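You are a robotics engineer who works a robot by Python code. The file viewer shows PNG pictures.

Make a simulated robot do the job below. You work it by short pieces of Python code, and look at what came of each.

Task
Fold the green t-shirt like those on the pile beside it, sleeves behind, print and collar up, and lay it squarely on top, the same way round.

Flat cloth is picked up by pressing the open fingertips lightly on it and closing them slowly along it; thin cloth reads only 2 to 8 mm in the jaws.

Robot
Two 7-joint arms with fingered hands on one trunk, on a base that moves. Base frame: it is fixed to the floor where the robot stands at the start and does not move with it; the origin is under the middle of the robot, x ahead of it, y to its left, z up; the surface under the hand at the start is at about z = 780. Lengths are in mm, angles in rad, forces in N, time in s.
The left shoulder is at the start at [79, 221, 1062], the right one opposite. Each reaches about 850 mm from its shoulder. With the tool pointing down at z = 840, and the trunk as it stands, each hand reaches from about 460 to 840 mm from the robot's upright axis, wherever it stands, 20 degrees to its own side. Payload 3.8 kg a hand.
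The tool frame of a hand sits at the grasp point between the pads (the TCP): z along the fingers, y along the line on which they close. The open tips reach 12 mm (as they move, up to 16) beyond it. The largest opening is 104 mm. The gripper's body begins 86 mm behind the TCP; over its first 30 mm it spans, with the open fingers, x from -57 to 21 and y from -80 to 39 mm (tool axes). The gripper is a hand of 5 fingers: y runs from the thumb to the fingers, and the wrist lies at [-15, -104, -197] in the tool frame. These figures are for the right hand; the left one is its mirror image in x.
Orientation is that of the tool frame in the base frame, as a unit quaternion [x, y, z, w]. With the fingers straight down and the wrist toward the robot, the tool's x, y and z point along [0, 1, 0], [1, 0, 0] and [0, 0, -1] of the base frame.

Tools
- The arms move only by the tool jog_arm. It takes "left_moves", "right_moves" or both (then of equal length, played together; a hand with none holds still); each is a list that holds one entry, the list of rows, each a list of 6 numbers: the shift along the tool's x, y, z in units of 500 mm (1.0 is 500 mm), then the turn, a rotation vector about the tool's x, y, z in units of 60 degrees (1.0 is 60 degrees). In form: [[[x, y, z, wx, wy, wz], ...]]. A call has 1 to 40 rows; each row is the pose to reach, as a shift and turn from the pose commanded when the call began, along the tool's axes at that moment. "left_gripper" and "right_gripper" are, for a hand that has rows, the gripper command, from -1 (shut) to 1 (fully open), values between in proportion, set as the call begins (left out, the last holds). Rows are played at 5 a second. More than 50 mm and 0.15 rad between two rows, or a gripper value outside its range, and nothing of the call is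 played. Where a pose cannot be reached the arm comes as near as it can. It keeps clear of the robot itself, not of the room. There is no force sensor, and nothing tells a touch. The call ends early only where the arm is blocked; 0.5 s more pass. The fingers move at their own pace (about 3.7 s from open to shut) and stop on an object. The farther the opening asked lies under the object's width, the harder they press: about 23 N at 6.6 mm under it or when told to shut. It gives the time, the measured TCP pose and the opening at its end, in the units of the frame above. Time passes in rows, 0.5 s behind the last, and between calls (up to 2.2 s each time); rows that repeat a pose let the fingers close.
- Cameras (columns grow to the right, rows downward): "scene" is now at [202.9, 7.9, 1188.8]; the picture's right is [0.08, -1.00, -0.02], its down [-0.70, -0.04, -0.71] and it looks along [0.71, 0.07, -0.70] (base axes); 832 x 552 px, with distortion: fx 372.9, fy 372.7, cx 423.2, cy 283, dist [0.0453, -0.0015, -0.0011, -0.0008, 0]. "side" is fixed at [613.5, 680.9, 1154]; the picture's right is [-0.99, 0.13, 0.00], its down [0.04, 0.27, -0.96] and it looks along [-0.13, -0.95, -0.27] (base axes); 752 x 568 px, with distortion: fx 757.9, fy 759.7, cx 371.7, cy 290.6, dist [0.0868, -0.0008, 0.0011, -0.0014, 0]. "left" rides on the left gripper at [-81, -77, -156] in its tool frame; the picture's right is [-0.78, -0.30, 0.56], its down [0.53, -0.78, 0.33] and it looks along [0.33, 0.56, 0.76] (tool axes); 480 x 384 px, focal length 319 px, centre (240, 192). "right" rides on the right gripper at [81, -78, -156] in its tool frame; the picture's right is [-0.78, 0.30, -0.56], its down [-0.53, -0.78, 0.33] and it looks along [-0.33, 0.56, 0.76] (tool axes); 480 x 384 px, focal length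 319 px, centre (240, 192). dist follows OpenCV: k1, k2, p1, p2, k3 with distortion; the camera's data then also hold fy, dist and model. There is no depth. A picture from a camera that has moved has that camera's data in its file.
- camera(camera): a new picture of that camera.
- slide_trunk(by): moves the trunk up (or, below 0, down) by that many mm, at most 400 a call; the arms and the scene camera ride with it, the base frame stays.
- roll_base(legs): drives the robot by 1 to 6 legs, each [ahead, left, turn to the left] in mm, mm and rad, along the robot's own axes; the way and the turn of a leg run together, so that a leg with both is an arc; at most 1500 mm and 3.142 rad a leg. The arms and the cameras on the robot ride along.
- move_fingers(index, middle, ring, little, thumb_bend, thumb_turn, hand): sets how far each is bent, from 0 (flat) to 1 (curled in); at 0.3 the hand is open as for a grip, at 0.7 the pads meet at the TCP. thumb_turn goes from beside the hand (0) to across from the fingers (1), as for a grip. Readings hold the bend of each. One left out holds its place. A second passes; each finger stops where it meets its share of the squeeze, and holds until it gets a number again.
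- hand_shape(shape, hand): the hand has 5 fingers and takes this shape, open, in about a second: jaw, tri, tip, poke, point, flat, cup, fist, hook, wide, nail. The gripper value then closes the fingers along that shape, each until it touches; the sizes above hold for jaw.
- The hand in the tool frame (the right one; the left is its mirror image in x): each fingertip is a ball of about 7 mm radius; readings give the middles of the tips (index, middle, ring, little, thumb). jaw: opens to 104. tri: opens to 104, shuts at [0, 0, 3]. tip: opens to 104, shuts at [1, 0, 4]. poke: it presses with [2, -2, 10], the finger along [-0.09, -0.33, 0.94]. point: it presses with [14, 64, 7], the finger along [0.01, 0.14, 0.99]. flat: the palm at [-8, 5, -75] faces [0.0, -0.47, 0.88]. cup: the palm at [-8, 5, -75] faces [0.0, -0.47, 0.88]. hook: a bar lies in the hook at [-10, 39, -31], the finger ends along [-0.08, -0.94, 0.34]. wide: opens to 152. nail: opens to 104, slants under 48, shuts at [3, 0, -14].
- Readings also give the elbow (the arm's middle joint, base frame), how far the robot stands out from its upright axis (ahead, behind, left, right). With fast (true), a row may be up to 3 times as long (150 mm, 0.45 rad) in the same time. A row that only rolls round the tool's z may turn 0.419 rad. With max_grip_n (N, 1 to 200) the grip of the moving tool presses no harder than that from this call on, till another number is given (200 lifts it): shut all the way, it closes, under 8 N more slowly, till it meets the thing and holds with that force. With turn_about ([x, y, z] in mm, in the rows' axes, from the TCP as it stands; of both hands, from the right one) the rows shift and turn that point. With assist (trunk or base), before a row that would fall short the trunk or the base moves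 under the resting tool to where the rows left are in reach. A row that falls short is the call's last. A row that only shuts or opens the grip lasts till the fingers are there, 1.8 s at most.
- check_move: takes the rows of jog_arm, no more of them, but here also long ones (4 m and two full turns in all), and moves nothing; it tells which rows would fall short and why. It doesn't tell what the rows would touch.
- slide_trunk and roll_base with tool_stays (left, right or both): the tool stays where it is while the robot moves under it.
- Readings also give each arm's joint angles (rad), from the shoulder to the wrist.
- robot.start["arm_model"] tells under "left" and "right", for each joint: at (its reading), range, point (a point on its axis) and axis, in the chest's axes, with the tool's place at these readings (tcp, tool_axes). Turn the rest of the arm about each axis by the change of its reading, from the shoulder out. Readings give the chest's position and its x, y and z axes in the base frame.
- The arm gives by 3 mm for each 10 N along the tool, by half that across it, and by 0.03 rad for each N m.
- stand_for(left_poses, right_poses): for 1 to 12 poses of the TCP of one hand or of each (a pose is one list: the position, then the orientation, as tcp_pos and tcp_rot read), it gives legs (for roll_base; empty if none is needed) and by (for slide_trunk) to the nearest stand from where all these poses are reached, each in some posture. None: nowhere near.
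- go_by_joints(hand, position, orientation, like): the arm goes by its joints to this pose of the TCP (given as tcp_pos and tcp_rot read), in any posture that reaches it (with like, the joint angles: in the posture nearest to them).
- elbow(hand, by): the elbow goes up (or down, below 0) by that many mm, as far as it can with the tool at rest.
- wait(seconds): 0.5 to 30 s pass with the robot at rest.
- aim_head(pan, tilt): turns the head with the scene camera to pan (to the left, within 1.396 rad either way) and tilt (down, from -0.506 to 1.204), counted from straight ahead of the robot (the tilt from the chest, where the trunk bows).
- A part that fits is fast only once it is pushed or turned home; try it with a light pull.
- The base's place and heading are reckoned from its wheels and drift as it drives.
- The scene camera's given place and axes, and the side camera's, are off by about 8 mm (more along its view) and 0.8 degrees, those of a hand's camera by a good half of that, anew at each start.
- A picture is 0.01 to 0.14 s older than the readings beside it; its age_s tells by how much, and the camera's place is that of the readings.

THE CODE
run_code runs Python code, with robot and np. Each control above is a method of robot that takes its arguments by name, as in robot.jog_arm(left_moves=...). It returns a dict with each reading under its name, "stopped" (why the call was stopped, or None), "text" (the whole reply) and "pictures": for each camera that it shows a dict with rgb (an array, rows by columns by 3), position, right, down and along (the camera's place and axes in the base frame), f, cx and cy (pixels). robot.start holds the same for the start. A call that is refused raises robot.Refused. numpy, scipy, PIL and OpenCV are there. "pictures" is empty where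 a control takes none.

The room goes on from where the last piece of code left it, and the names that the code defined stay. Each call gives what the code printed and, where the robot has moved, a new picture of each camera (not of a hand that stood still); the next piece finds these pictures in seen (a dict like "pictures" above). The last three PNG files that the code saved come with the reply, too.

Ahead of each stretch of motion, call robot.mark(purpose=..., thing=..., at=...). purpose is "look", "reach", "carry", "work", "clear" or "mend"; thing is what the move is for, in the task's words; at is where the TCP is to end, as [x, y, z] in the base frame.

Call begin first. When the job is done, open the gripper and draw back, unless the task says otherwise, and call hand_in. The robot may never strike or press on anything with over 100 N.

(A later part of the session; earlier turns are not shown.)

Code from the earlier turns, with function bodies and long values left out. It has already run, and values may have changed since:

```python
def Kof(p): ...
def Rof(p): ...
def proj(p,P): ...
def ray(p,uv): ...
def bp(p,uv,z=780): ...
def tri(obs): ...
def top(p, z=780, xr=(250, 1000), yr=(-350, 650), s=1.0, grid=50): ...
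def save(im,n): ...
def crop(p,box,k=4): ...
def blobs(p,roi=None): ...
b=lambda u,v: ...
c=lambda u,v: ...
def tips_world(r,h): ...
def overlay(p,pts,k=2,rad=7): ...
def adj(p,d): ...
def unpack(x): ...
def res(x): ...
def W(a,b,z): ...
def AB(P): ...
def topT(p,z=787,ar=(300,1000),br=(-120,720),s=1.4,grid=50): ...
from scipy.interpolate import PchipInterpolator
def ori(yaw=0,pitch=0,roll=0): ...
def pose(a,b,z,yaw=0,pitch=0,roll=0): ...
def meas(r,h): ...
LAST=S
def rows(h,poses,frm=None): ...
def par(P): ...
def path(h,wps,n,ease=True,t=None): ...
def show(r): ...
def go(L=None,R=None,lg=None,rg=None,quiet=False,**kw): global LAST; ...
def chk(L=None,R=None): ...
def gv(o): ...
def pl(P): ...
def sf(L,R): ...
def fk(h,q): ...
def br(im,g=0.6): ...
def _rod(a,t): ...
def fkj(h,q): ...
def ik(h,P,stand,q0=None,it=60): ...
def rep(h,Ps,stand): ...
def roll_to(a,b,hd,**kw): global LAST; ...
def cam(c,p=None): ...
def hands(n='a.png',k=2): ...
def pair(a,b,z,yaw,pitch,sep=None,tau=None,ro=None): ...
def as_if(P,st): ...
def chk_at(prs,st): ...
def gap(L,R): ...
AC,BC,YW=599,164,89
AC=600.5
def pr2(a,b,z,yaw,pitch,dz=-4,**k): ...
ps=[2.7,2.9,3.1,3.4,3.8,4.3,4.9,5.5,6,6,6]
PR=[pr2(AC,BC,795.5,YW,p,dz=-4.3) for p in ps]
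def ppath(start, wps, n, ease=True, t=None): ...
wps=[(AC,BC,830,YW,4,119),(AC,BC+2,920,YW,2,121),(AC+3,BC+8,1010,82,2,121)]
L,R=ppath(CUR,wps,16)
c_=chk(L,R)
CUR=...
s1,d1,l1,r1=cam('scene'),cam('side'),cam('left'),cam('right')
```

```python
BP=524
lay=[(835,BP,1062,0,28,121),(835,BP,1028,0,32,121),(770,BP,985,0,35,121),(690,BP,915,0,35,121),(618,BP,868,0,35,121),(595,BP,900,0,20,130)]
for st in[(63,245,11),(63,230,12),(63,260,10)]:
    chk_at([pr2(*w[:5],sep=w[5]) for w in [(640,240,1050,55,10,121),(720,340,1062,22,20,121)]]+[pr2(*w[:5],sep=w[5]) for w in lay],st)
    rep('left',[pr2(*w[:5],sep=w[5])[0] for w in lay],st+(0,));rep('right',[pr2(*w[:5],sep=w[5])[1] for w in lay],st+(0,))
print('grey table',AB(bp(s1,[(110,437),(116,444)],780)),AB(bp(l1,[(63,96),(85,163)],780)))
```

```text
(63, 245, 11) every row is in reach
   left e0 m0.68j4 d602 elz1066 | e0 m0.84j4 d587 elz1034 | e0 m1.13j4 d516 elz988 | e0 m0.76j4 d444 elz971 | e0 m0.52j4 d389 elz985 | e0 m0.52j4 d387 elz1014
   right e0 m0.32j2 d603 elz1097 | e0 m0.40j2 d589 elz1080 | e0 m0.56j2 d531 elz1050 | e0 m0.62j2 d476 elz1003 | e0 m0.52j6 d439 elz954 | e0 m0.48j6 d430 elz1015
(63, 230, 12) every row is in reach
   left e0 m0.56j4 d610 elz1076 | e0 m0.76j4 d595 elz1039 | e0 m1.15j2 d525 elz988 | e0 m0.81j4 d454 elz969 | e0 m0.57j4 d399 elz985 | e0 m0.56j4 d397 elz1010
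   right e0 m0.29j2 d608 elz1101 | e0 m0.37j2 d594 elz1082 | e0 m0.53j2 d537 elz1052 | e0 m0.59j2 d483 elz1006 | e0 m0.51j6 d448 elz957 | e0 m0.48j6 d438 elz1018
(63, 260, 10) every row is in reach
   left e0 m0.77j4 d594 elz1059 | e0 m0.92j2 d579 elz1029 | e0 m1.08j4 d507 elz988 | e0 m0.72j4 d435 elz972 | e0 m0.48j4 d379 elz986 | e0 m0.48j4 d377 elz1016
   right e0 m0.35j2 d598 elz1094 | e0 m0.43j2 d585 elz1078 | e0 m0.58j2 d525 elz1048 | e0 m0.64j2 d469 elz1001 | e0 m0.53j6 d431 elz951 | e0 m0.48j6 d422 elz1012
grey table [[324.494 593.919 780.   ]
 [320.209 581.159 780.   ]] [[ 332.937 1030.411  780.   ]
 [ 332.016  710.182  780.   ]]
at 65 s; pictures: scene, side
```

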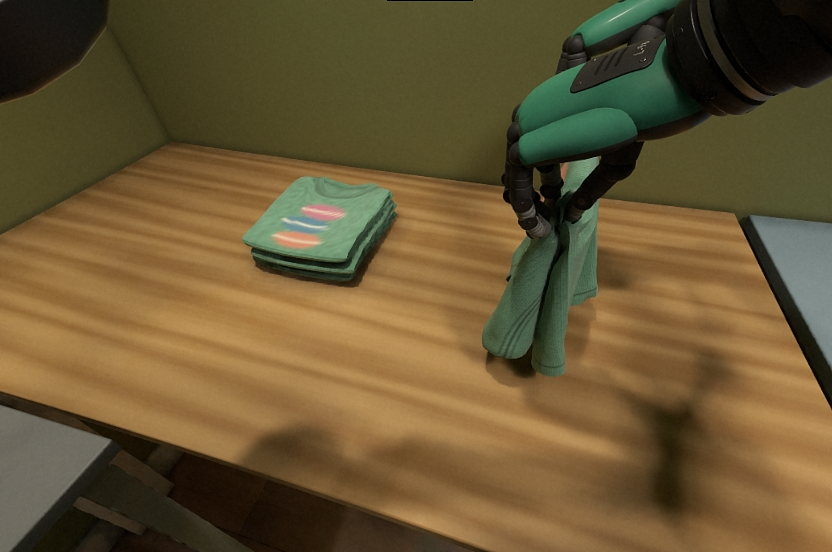

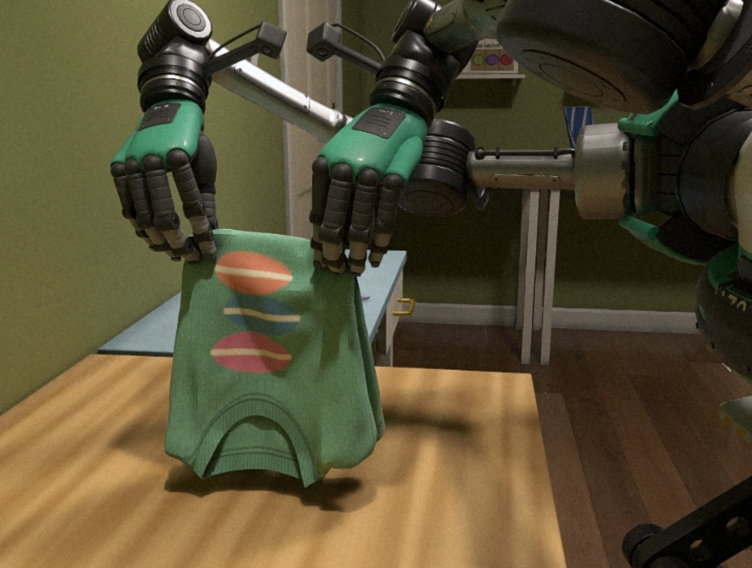

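```python
wps=[(640,230,1048,58,8,121),(725,335,1062,24,18,121),(822,438,1062,0,28,121)]
L,R=ppath(CUR,wps,26);print(gap(L,R).min());c_=chk(L,R)
if 'every row' in c_['text']:
    robot.mark(purpose='carry',thing='folded green t-shirt, to the pile',at=list(map(float,W(822,BP+60,1062))))
    r=go(L,R);CUR=wps[-1]
    if not r['stopped']:
        r=roll_to(62,240,12.4);hands()
```

```text
13.0
every row is in reach
left fingertips at the last pose, as now bent (base frame): [[924.0, 261.0, 1062.0], [932.0, 276.0, 1060.0], [935.0, 293.0, 1058.0], [938.0, 309.0, 1068.0], [912.0, 272.0, 1054.0]]
right fingertips at the last pose, as now bent (base frame): [[899.0, 158.0, 1058.0], [898.0, 141.0, 1055.0], [890.0, 124.0, 1054.0], [885.0, 108.0, 1063.0], [882.0, 154.0, 1049.0]]
t 73.5 stopped None
left meas [ 821.   499.2 1063.4   -6.8   28.1  -10.3] cmd [ 822.   498.5 1062.    -6.8   27.8  -10.3] open 0.0
   tips [[-5.6, 3.5, 5.2], [12.2, 0.7, 3.8], [28.6, -0.3, 0.8], [41.9, 1.9, -12.2], [-4.7, -12.8, 4.1]] z [1061.4 1058.5 1058.1 1068.3 1054.5]
   q [1.962, 0.497, -1.429, 0.75, 1.84, -0.702, -0.185] bend [0.68, 0.71, 0.71, 0.72, 0.67, 0.99]
right meas [ 822.1  377.  1057.9    6.7   27.7   10.3] cmd [ 822.   377.5 1058.     6.8   27.8   10.3] open 0.0
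   tips [[6.3, 5.2, 5.4], [-12.0, 7.2, 6.8], [-27.7, 0.4, -0.1], [-42.9, 1.8, -11.7], [-5.0, -10.1, 3.1]] z [1056.6 1053.4 1053.8 1062.1 1049.7]
   q [1.885, -0.023, -1.248, 0.805, 0.578, -1.019, 1.056] bend [0.67, 0.68, 0.72, 0.72, 0.69, 1.0]
base [ 60.62  237.792   0.   ] 12.593577260450541
t 74.8 stopped None
left meas [ 819.2  582.7 1065.3   -6.8   28.1  -10.1] cmd [ 819.2  582.7 1065.3   -6.8   28.1  -10.1] open 0.0
   tips [[-5.6, 3.5, 5.2], [12.2, 0.7, 3.8], [28.6, -0.3, 0.8], [41.9, 1.9, -12.2], [-4.7, -12.8, 4.1]] z [1063.3 1060.4 1060.  1070.3 1056.4]
   q [1.962, 0.496, -1.429, 0.75, 1.841, -0.702, -0.185] bend [0.68, 0.71, 0.71, 0.72, 0.67, 0.99]
right meas [ 821.8  461.2 1060.1    6.9   27.8   10.6] cmd [ 821.8  461.2 1060.1    6.9   27.8   10.6] open 0.0
   tips [[6.3, 5.2, 5.4], [-12.0, 7.2, 6.8], [-27.7, 0.4, -0.1], [-42.9, 1.8, -11.7], [-5.0, -10.1, 3.1]] z [1058.8 1055.6 1055.9 1064.2 1051.9]
   q [1.887, -0.024, -1.248, 0.798, 0.578, -1.018, 1.054] bend [0.67, 0.68, 0.72, 0.72, 0.69, 1.0]
at 75 s; pictures: scene, right, left, side, a.png
```

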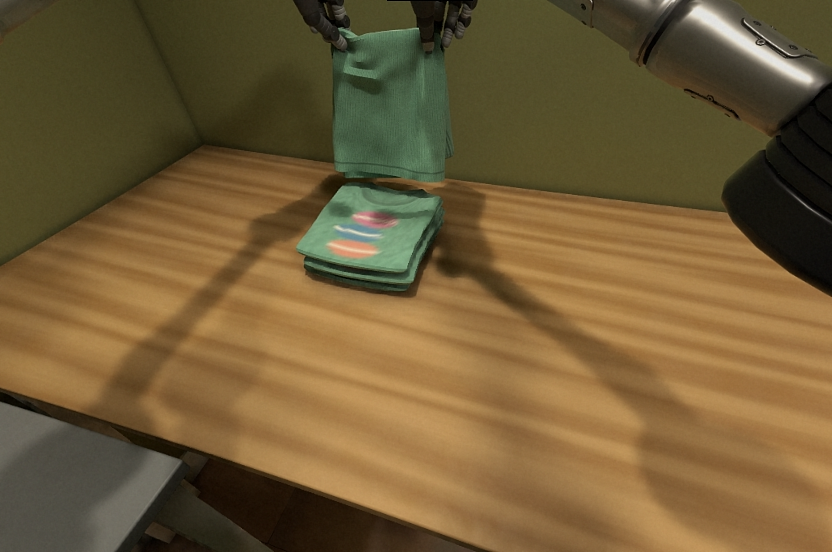

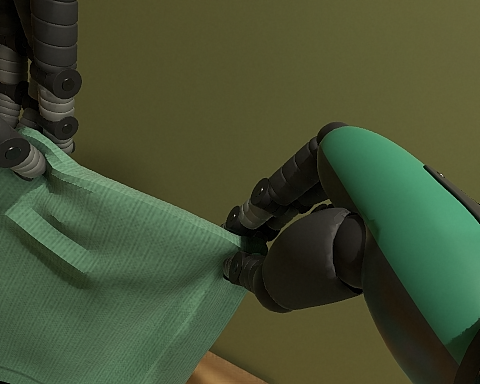

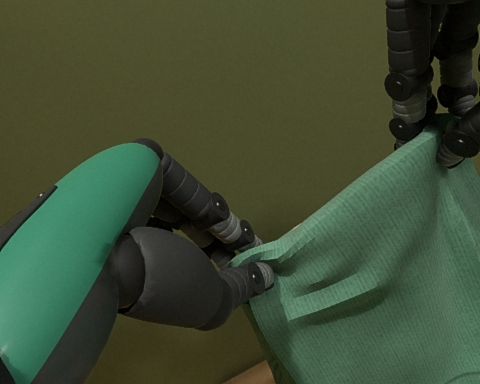

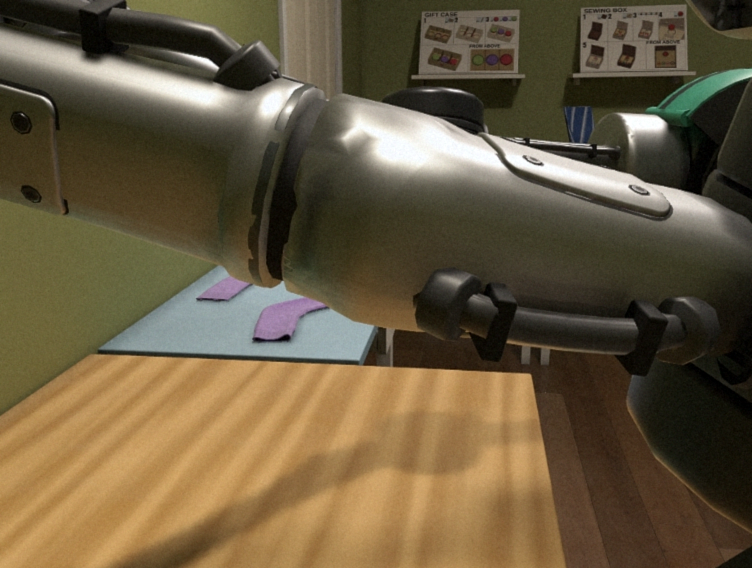

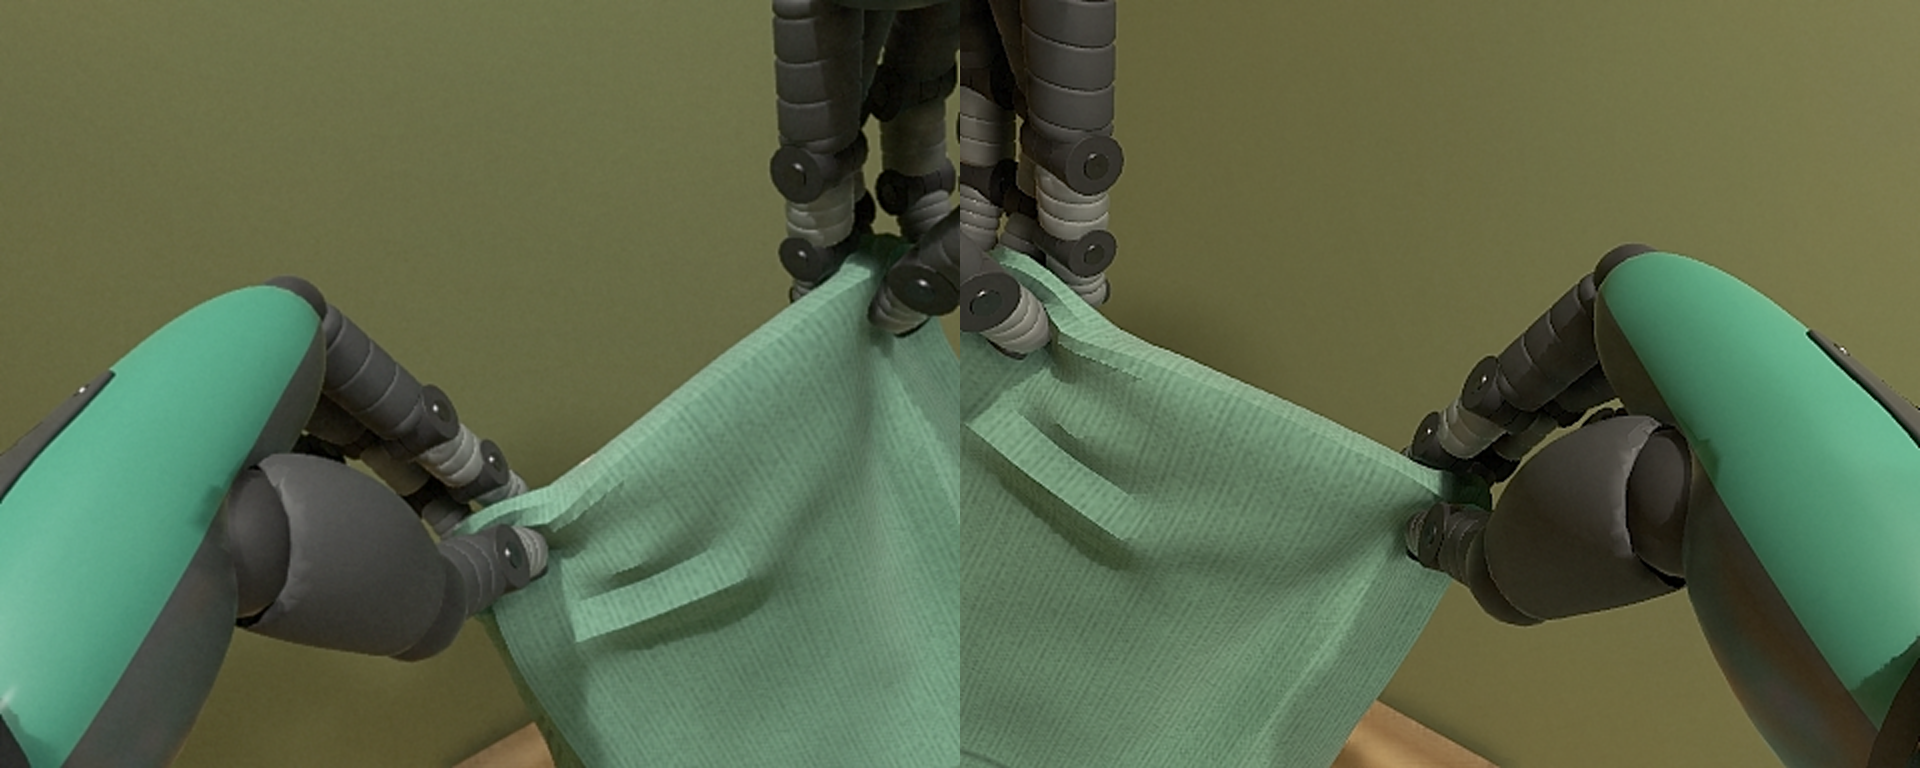

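```python
s1=cam('scene')
for z in(860,868,876): print(z,AB(bp(s1,[(336,176),(390,177),(444,181.5)],z)))
print('tips',proj(s1,np.r_[tips_world(LAST,'left')[[4]],tips_world(LAST,'right')[[4]]]))
save(br(crop(s1,(280,0,500,300),3.5),.8),'a.png');save(topT(s1,839,(560,880),(400,660),3,20),'b.png')
```

```text
860 [[778.133 623.022 860.   ]
 [799.302 530.15  860.   ]
 [808.206 435.661 860.   ]]
868 [[765.298 614.905 868.   ]
 [785.948 524.31  868.   ]
 [794.633 432.138 868.   ]]
876 [[752.463 606.788 876.   ]
 [772.594 518.47  876.   ]
 [781.061 428.615 876.   ]]
tips [[346.481  38.883]
 [432.522  46.406]]
at 77 s; pictures: a.png, b.png
```

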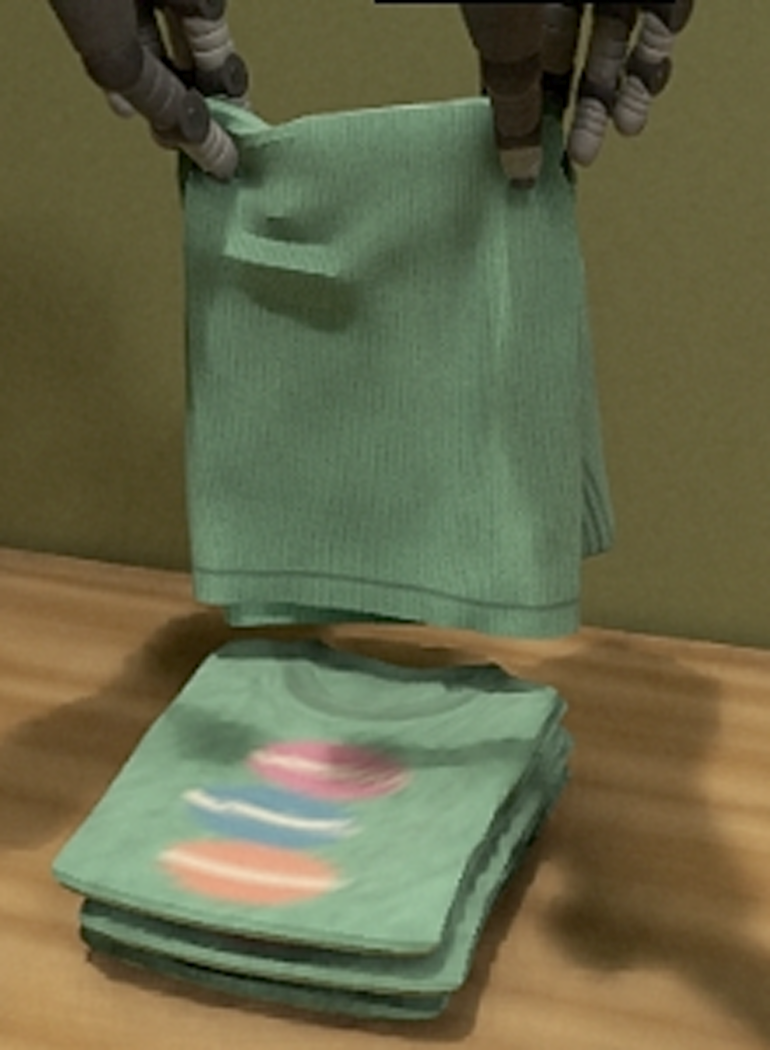

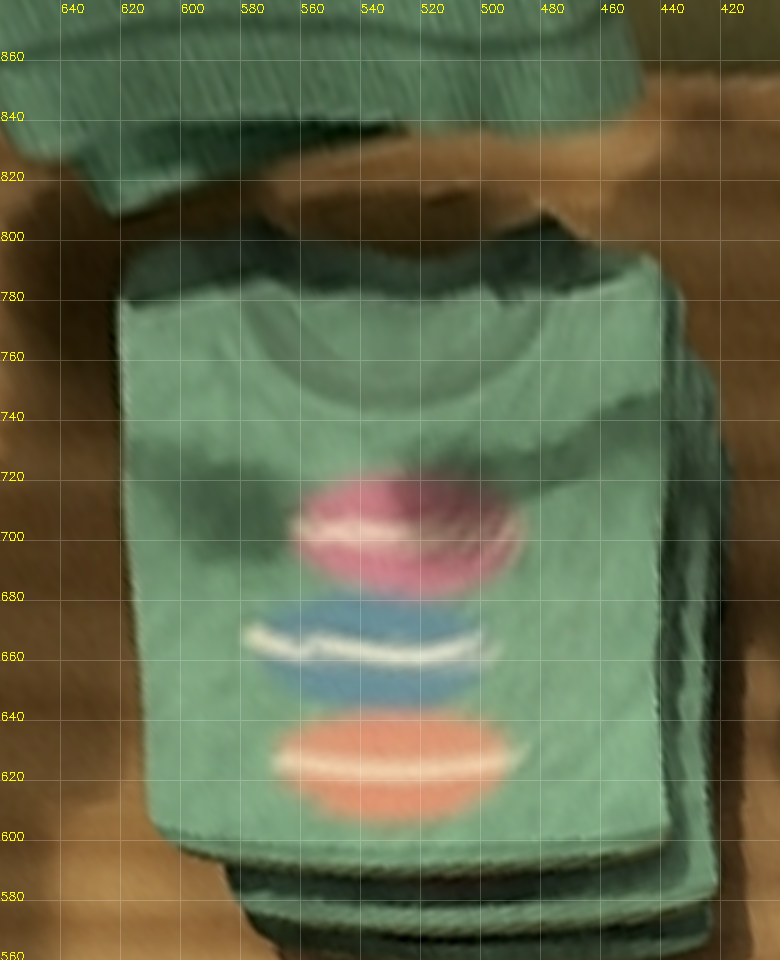

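```python
BP=522
CUR=(820.5,522,1064.7,0,28,121)
wps=[(843,BP,1050,0,32,121),(840,BP,1027,0,35,121),(800,BP,1012,0,37,121),(755,BP,988,0,38,121),(705,BP,948,0,38,121)]
L,R=ppath(CUR,wps,17);c_=chk(L,R)
if 'every row' in c_['text']:
    robot.mark(purpose='carry',thing='folded green t-shirt, onto the pile',at=list(map(float,W(613,BP+60,861))))
    r=go(L,R);CUR=wps[-1];hands();s1=cam('scene');save(br(crop(s1,(250,60,500,310),4),.8),'b.png');print(AB(r['left_elbow']),AB(r['right_elbow']))
```

```text
every row is in reach
left fingertips at the last pose, as now bent (base frame): [[836.0, 374.0, 946.0], [841.0, 391.0, 942.0], [846.0, 407.0, 942.0], [848.0, 423.0, 952.0], [824.0, 382.0, 936.0]]
right fingertips at the last pose, as now bent (base frame): [[808.0, 272.0, 943.0], [810.0, 254.0, 941.0], [800.0, 239.0, 940.0], [794.0, 223.0, 949.0], [795.0, 263.0, 934.0]]
t 81.6 stopped None
left meas [706.  585.4 945.9  -7.2  37.4  -9.2] cmd [705.  582.5 948.   -7.6  37.8  -8.8] open 0.0
   tips [[-5.6, 3.5, 5.2], [12.2, 0.7, 3.8], [28.6, -0.3, 0.8], [41.9, 1.9, -12.2], [-4.7, -12.8, 4.1]] z [944.7 941.8 941.4 951.3 935.5]
   q [1.735, 1.072, -1.548, 1.651, 1.103, -0.241, 0.572] bend [0.68, 0.71, 0.71, 0.72, 0.67, 1.0]
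right meas [704.5 465.  943.4   7.9  37.5   8.4] cmd [705.  461.5 944.    7.6  37.8   8.8] open 0.0
   tips [[6.3, 5.2, 5.4], [-12.0, 7.2, 6.8], [-27.7, 0.4, -0.1], [-42.9, 1.8, -11.7], [-5.0, -10.1, 3.1]] z [943.1 941.  940.5 948.7 934.2]
   q [1.649, 0.227, -1.475, 1.56, 0.129, -1.306, 1.557] bend [0.67, 0.67, 0.72, 0.72, 0.69, 1.0]
[ 196.163  744.23  1051.2  ] [ 472.816   66.437 1019.   ]
at 82 s; pictures: scene, right, left, side, a.png, b.png
```

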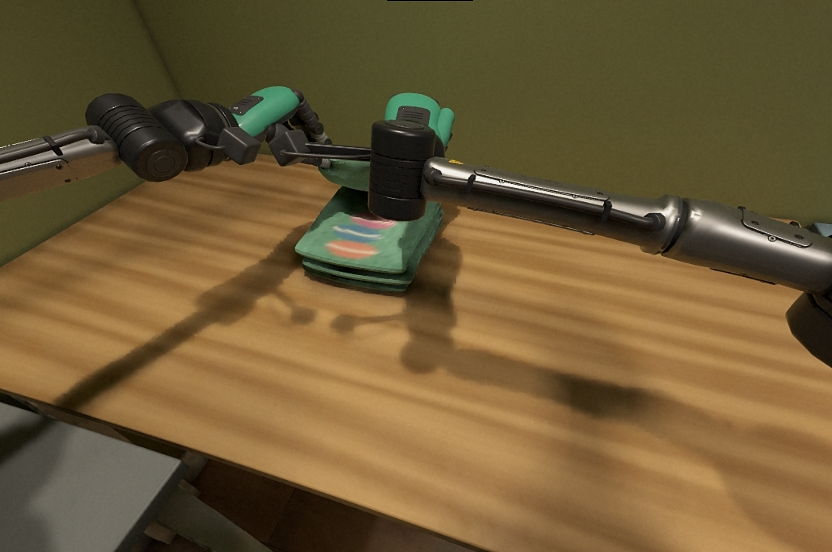

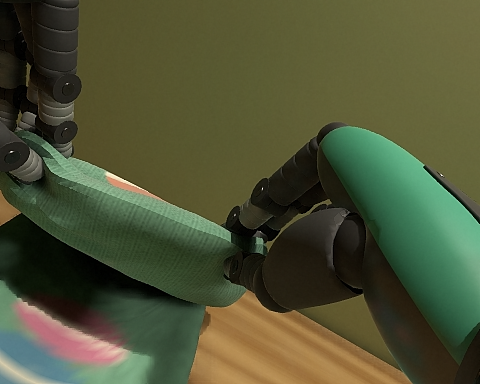

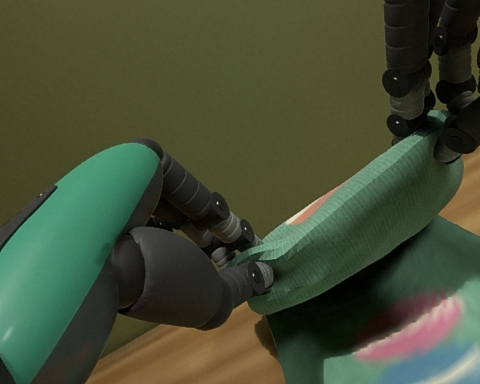

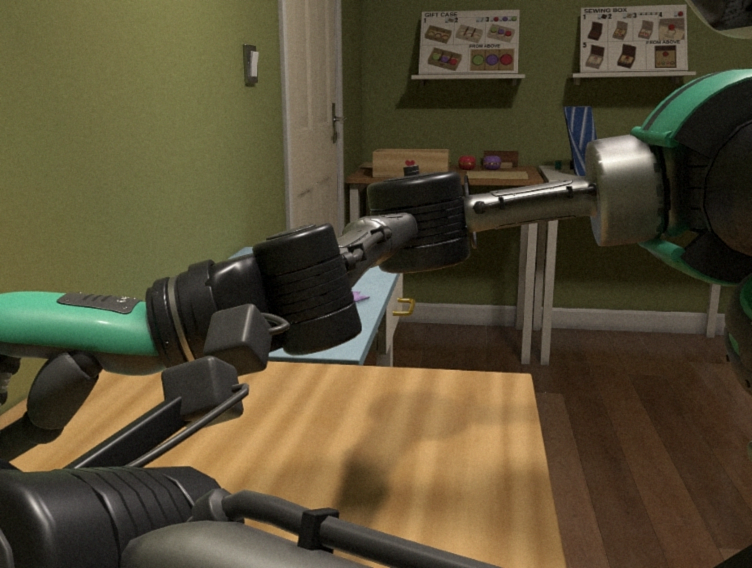

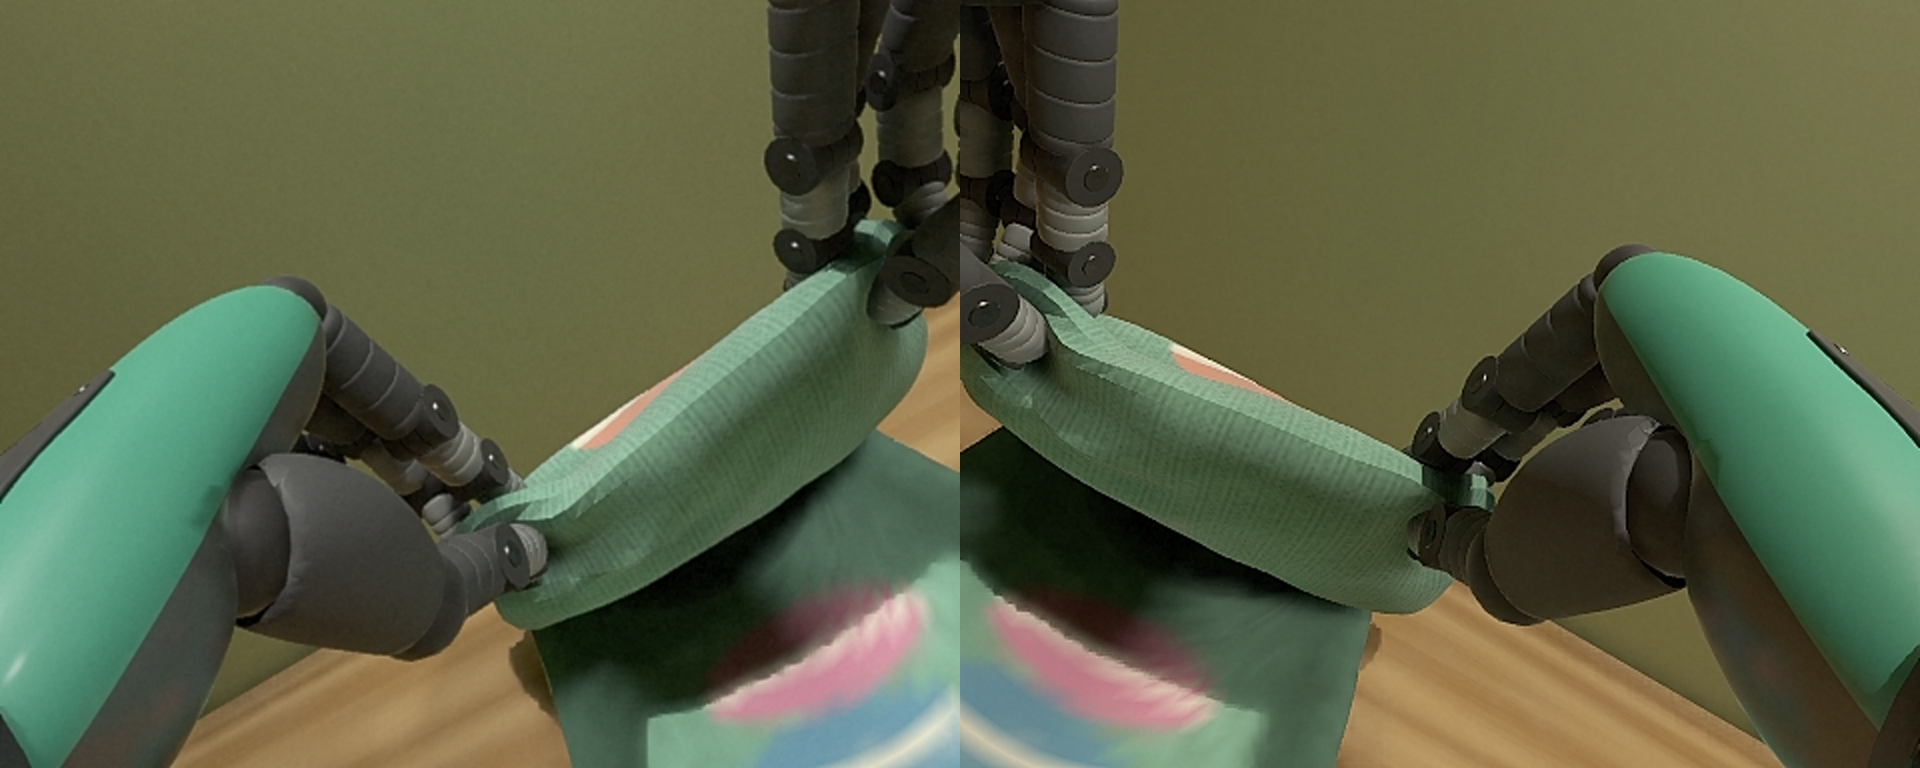

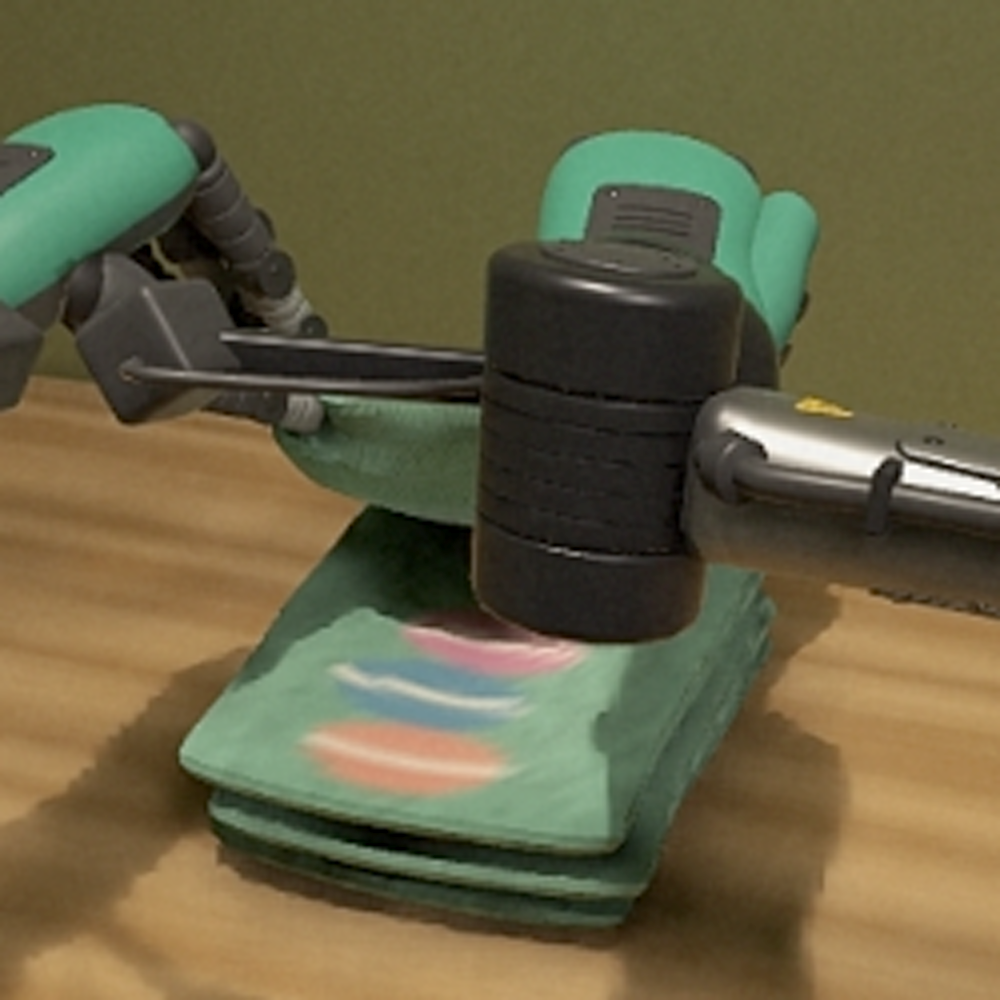

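```python
s1,l1,r1=cam('scene'),cam('left'),cam('right')
save(np.hstack([topT(c_,839,(560,860),(400,660),2.4,20) for c_ in(s1,l1,r1)]),'c.png')
print(proj(s1,tips_world(LAST,'left')))
```

```text
[[331.448 149.406]
 [321.07  149.598]
 [311.263 148.141]
 [298.939 141.096]
 [326.805 159.46 ]]
at 82 s; pictures: c.png
```

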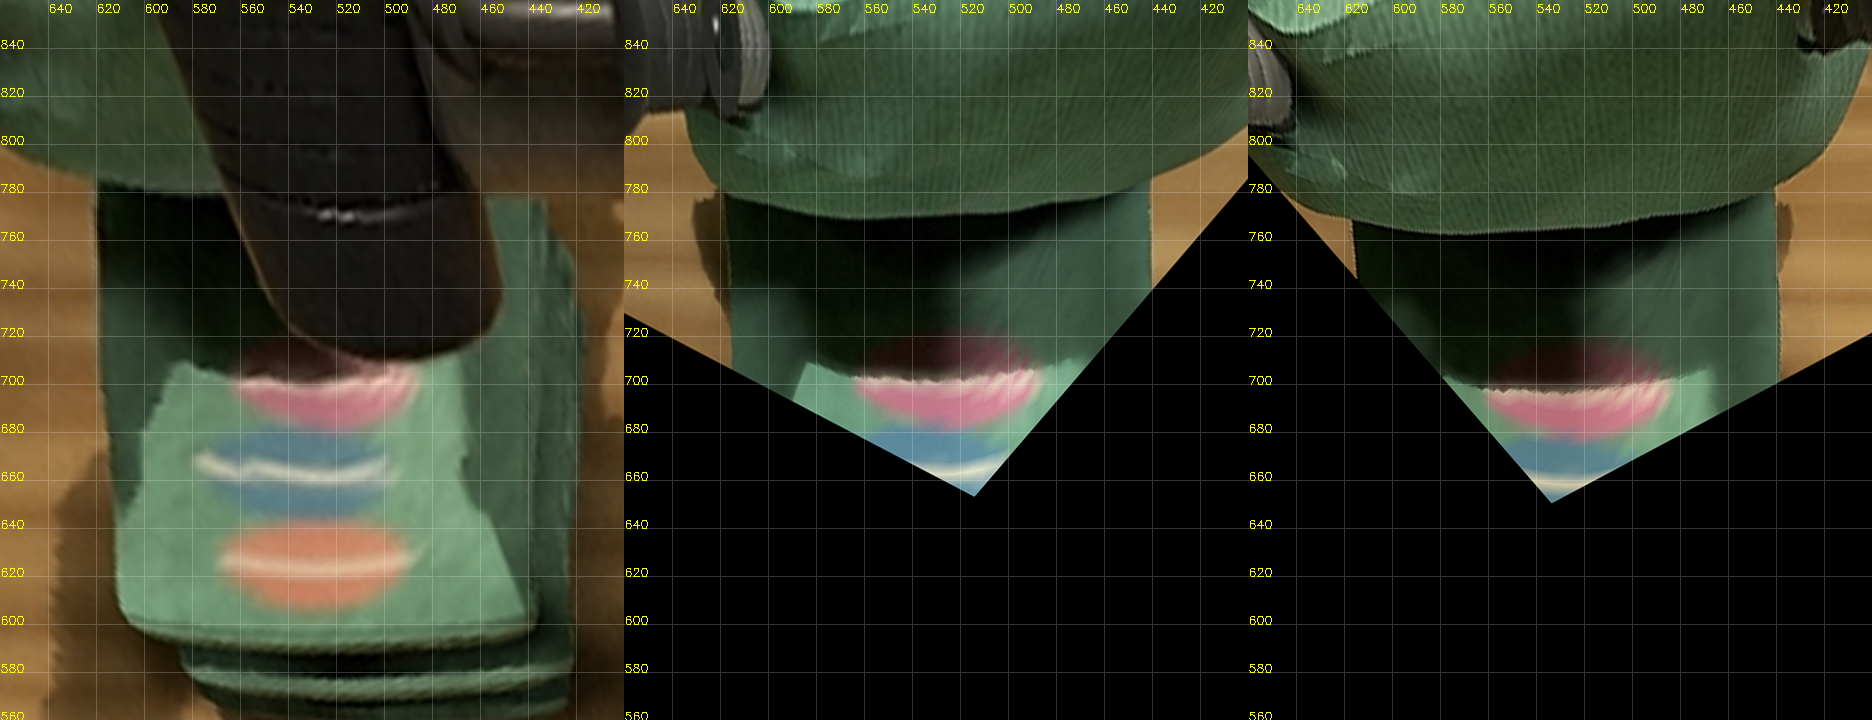

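```python
BP=523
wps=[(662,BP,907,0,35,121),(631,BP,879,0,33,121),(611,BP,864,0,32,121)]
L,R=ppath(CUR,wps,13);c_=chk(L,R)
if 'every row' in c_['text']:
    r=go(L,R);CUR=wps[-1];hands();s1=cam('scene');save(br(crop(s1,(250,110,500,360),4),.8),'b.png');print(AB(r['left_elbow']),AB(r['right_elbow']))
```

```text
every row is in reach
left fingertips at the last pose, as now bent (base frame): [[745.0, 399.0, 861.0], [750.0, 416.0, 858.0], [755.0, 432.0, 857.0], [758.0, 448.0, 867.0], [732.0, 407.0, 853.0]]
right fingertips at the last pose, as now bent (base frame): [[718.0, 297.0, 858.0], [720.0, 279.0, 855.0], [709.0, 264.0, 855.0], [704.0, 248.0, 864.0], [703.0, 288.0, 851.0]]
t 84.7 stopped None
left meas [611.7 585.5 866.1  -7.2  32.2  -9.7] cmd [611.  583.5 864.   -7.1  31.8  -9.8] open 0.0
   tips [[-5.6, 3.5, 5.2], [9.7, 1.6, 5.0], [28.6, -0.3, 0.8], [41.9, 1.9, -12.2], [-4.7, -12.8, 4.1]] z [864.4 861.4 861.2 871.3 856.5]
   q [1.457, 1.318, -1.438, 1.948, 0.778, -0.236, 0.82] bend [0.68, 0.71, 0.71, 0.72, 0.67, 1.0]
right meas [611.8 465.1 861.9   7.1  32.    9.6] cmd [611.  462.5 860.    7.1  31.8   9.8] open 0.0
   tips [[6.3, 5.2, 5.4], [-12.0, 7.2, 6.8], [-27.7, 0.4, -0.1], [-42.9, 1.8, -11.7], [-5.0, -10.1, 3.1]] z [861.  858.3 858.3 866.5 853.2]
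   q [1.515, 0.22, -1.562, 1.765, 0.059, -1.501, 1.696] bend [0.67, 0.67, 0.72, 0.72, 0.69, 1.0]
[ 122.058  761.54  1031.8  ] [463.391  67.225 978.   ]
at 85 s; pictures: scene, right, left, side, a.png, b.png
```

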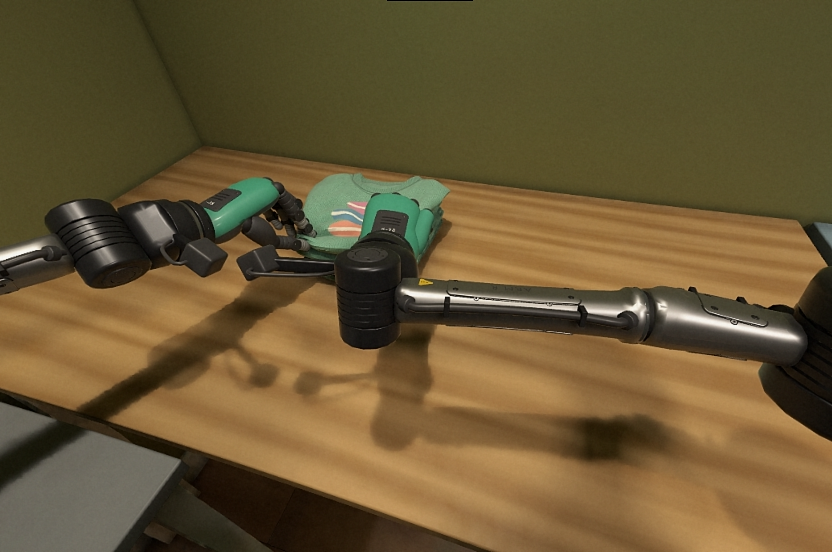

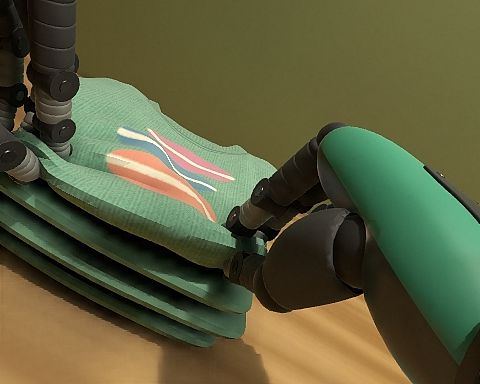

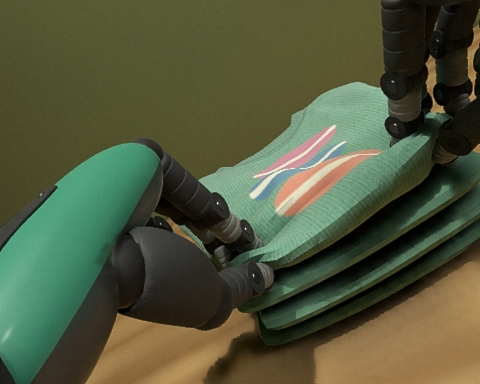

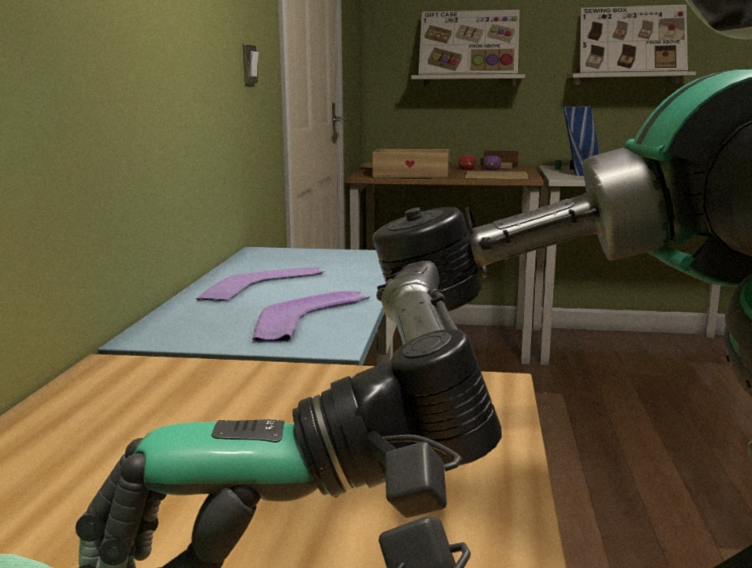

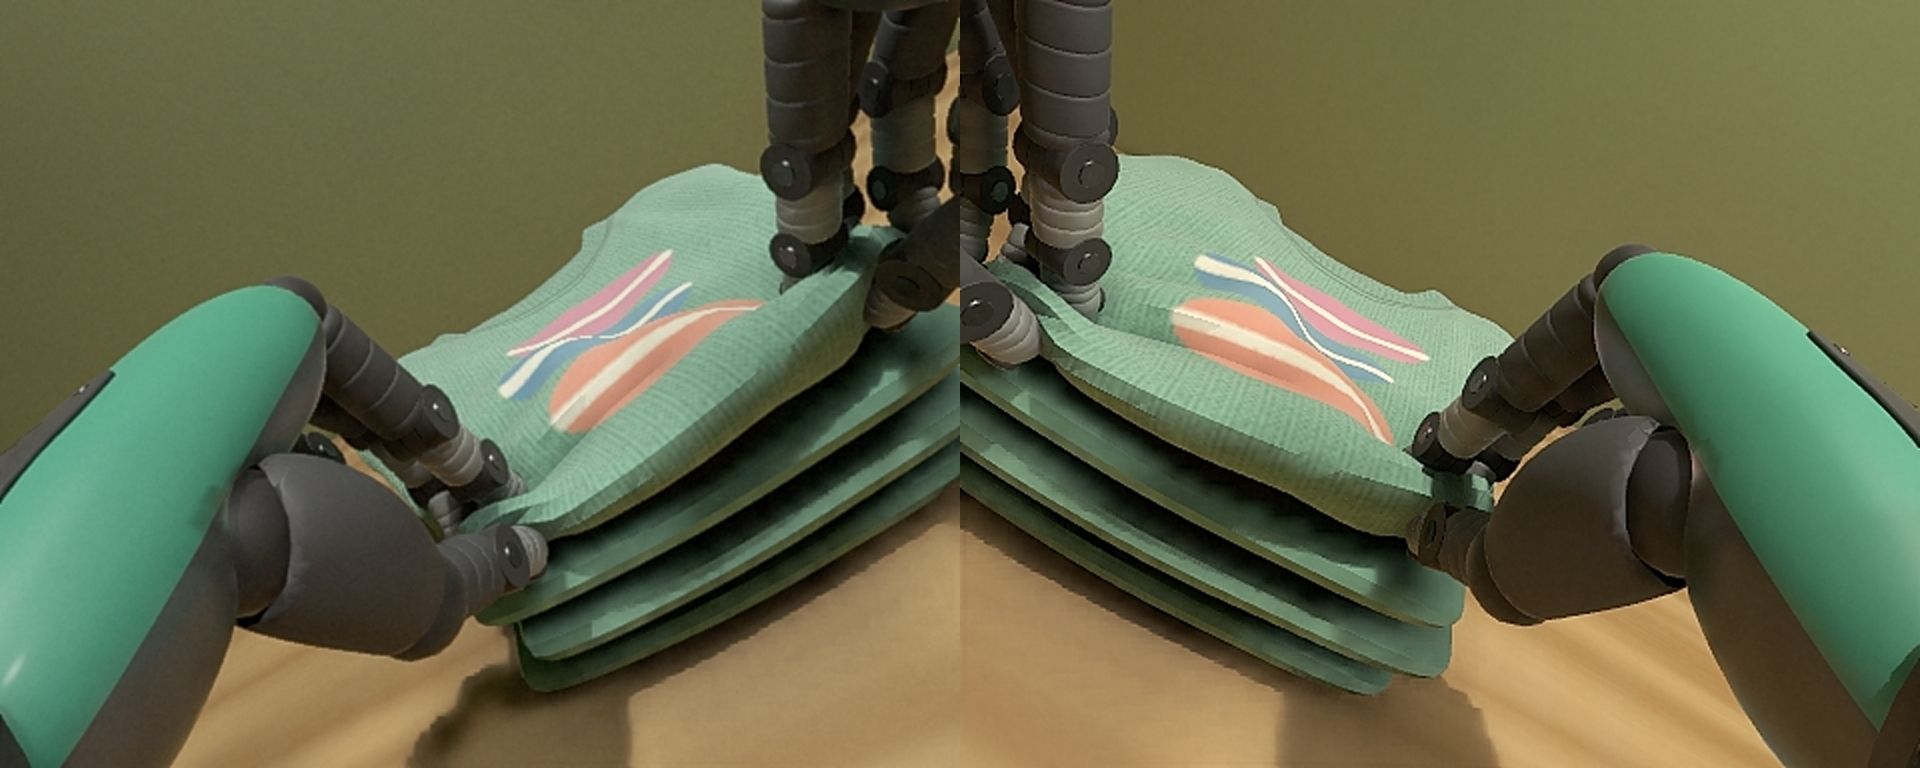

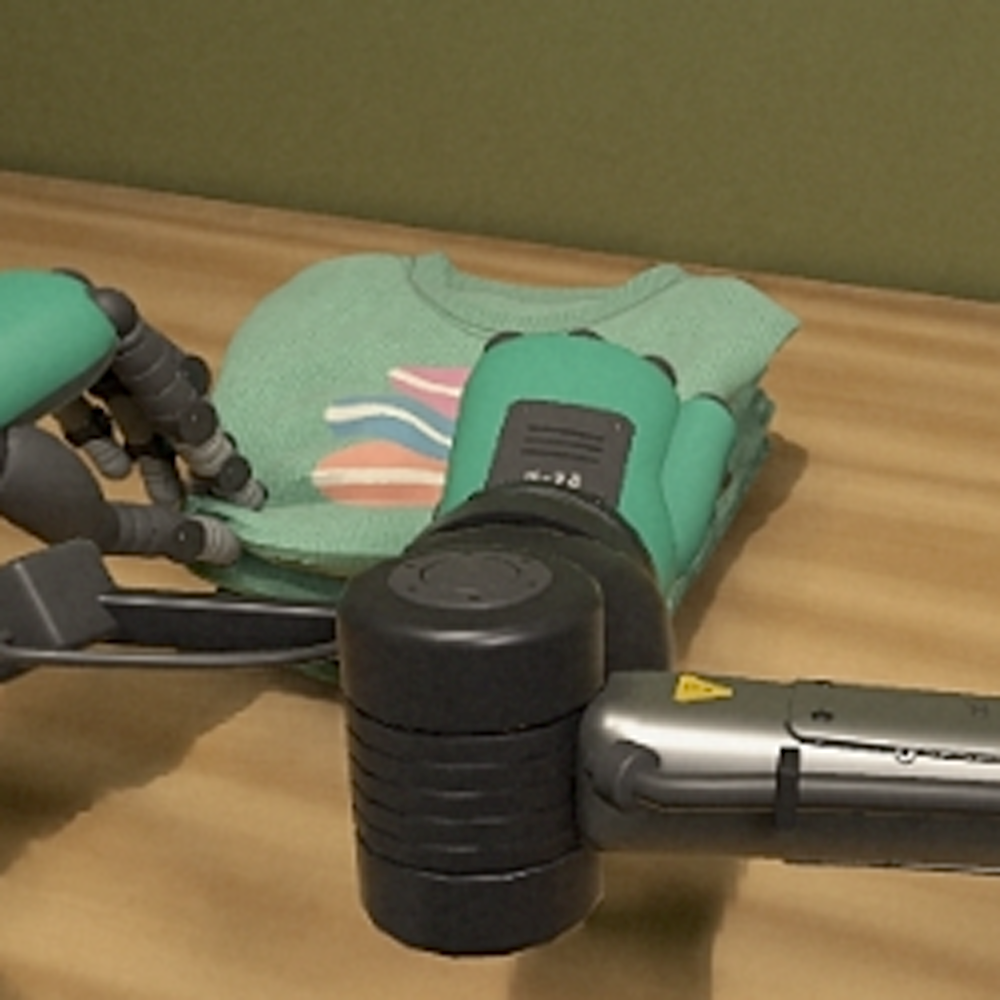

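```python
s1,l1,r1=cam('scene'),cam('left'),cam('right')
for n,o in dict(cL=[(s1,(360,173.6)),(l1,(221.5,167.5)),(r1,(157.5,102.5))],cR=[(s1,(416,176)),(l1,(294,114)),(r1,(240,145.5))],pinkL=[(s1,(348,203.5)),(l1,(254,177)),(r1,(148.5,129))],blueL=[(s1,(331.5,213)),(l1,(252,197)),(r1,(118,130))],orL=[(s1,(329,230)),(l1,(277,213)),(r1,(108,159))]).items():
    X,e=tri(o);print(n,AB(X),e)
save(np.hstack([topT(c_,868,(560,880),(380,680),2.1,20) for c_ in(s1,l1,r1)]),'c.png')
```

```text
cL [808.131 591.855 852.383] [0.9, 1.3, 1.8]
cR [815.874 488.023 858.278] [0.7, 1.1, 1.5]
pinkL [697.613 560.935 864.615] [0.5, 1.2, 1.6]
blueL [660.702 569.347 867.941] [2.0, 0.8, 2.2]
orL [628.933 558.145 862.882] [1.3, 1.6, 2.8]
at 85 s; pictures: c.png
```

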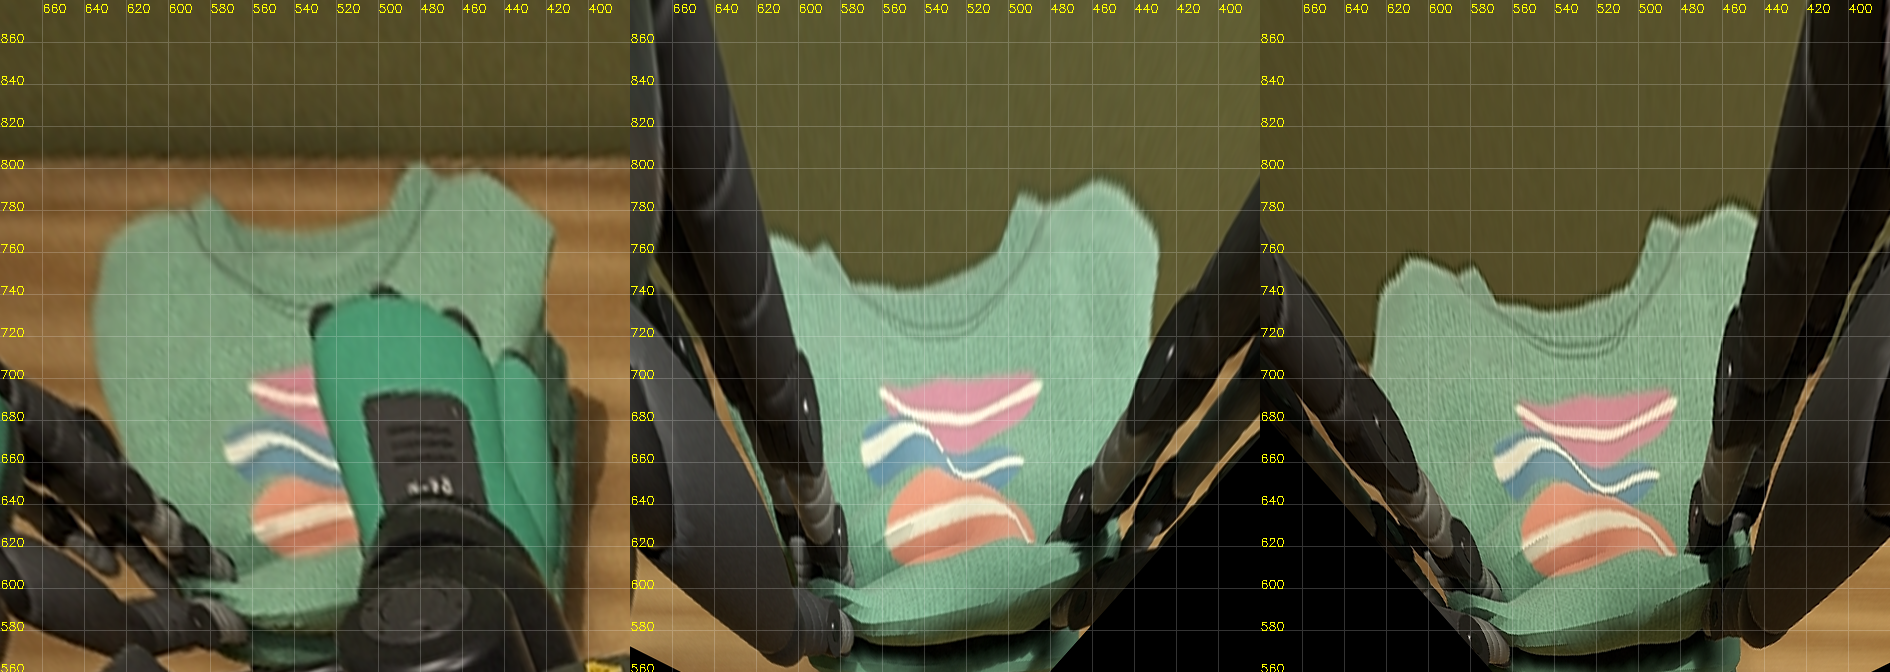

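```python
robot.mark(purpose='clear',thing='folded green t-shirt on the pile',at=list(map(float,W(570,640,960))))
wps=[(609,BP+1,865,0,31,123),(604,BP+1,873,0,28,127),(596,BP+1,897,0,22,140),(585,BP,925,0,18,160)]
L,R=ppath(CUR,wps,12,ease=False,t=[0,.28,.52,.78,1])
L2=[pose(*w) for w in PchipInterpolator([0,1],np.array([par(L[-1]),[565,650,965,-12,14,-8]]))([.3,.6,.85,1])]
R2=[pose(*w) for w in PchipInterpolator([0,1],np.array([par(R[-1]),[565,340,960,15,14,8]]))([.3,.6,.85,1])]
c_=chk(L+L2,R+R2)
if 'every row' in c_['text']:
    r=go(L+L2,R+R2,lg=gv(70),rg=gv(70));hands();s1=cam('scene');save(br(crop(s1,(260,130,480,320),5),.8),'b.png')
```

```text
every row is in reach
left fingertips at the last pose, as now bent (base frame): [[716.0, 476.0, 960.0], [722.0, 491.0, 959.0], [729.0, 508.0, 958.0], [735.0, 522.0, 969.0], [702.0, 485.0, 957.0]]
right fingertips at the last pose, as now bent (base frame): [[640.0, 192.0, 957.0], [643.0, 175.0, 953.0], [635.0, 158.0, 956.0], [635.0, 141.0, 966.0], [626.0, 181.0, 954.0]]
t 88.5 stopped None
left meas [564.8 652.6 964.  -11.8  14.1  -8.4] cmd [565. 650. 965. -12.  14.  -8.] open 69.4
   tips [[-5.3, 41.3, 4.2], [11.6, 42.2, 3.7], [26.7, 42.2, 0.3], [42.5, 39.4, -12.1], [0.7, -43.4, 2.8]] z [970.7 969.1 970.2 979.2 950.7]
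   q [1.843, 1.386, -1.421, 1.813, 1.766, -0.852, -0.005] bend [0.43, 0.43, 0.43, 0.45, 0.44, 0.99]
right meas [564.3 343.9 960.6  15.1  13.9   7.9] cmd [565. 340. 960.  15.  14.   8.] open 70.6
   tips [[5.5, 42.7, 4.2], [-11.2, 42.5, 3.3], [-26.7, 42.2, 0.2], [-42.0, 43.5, -11.8], [0.2, -43.5, 3.1]] z [967.6 966.2 967.  976.8 947.2]
   q [1.609, 0.616, -1.185, 2.185, 0.714, -1.602, 1.365] bend [0.43, 0.43, 0.43, 0.44, 0.43, 0.99]
at 89 s; pictures: scene, right, left, side, a.png, b.png
```

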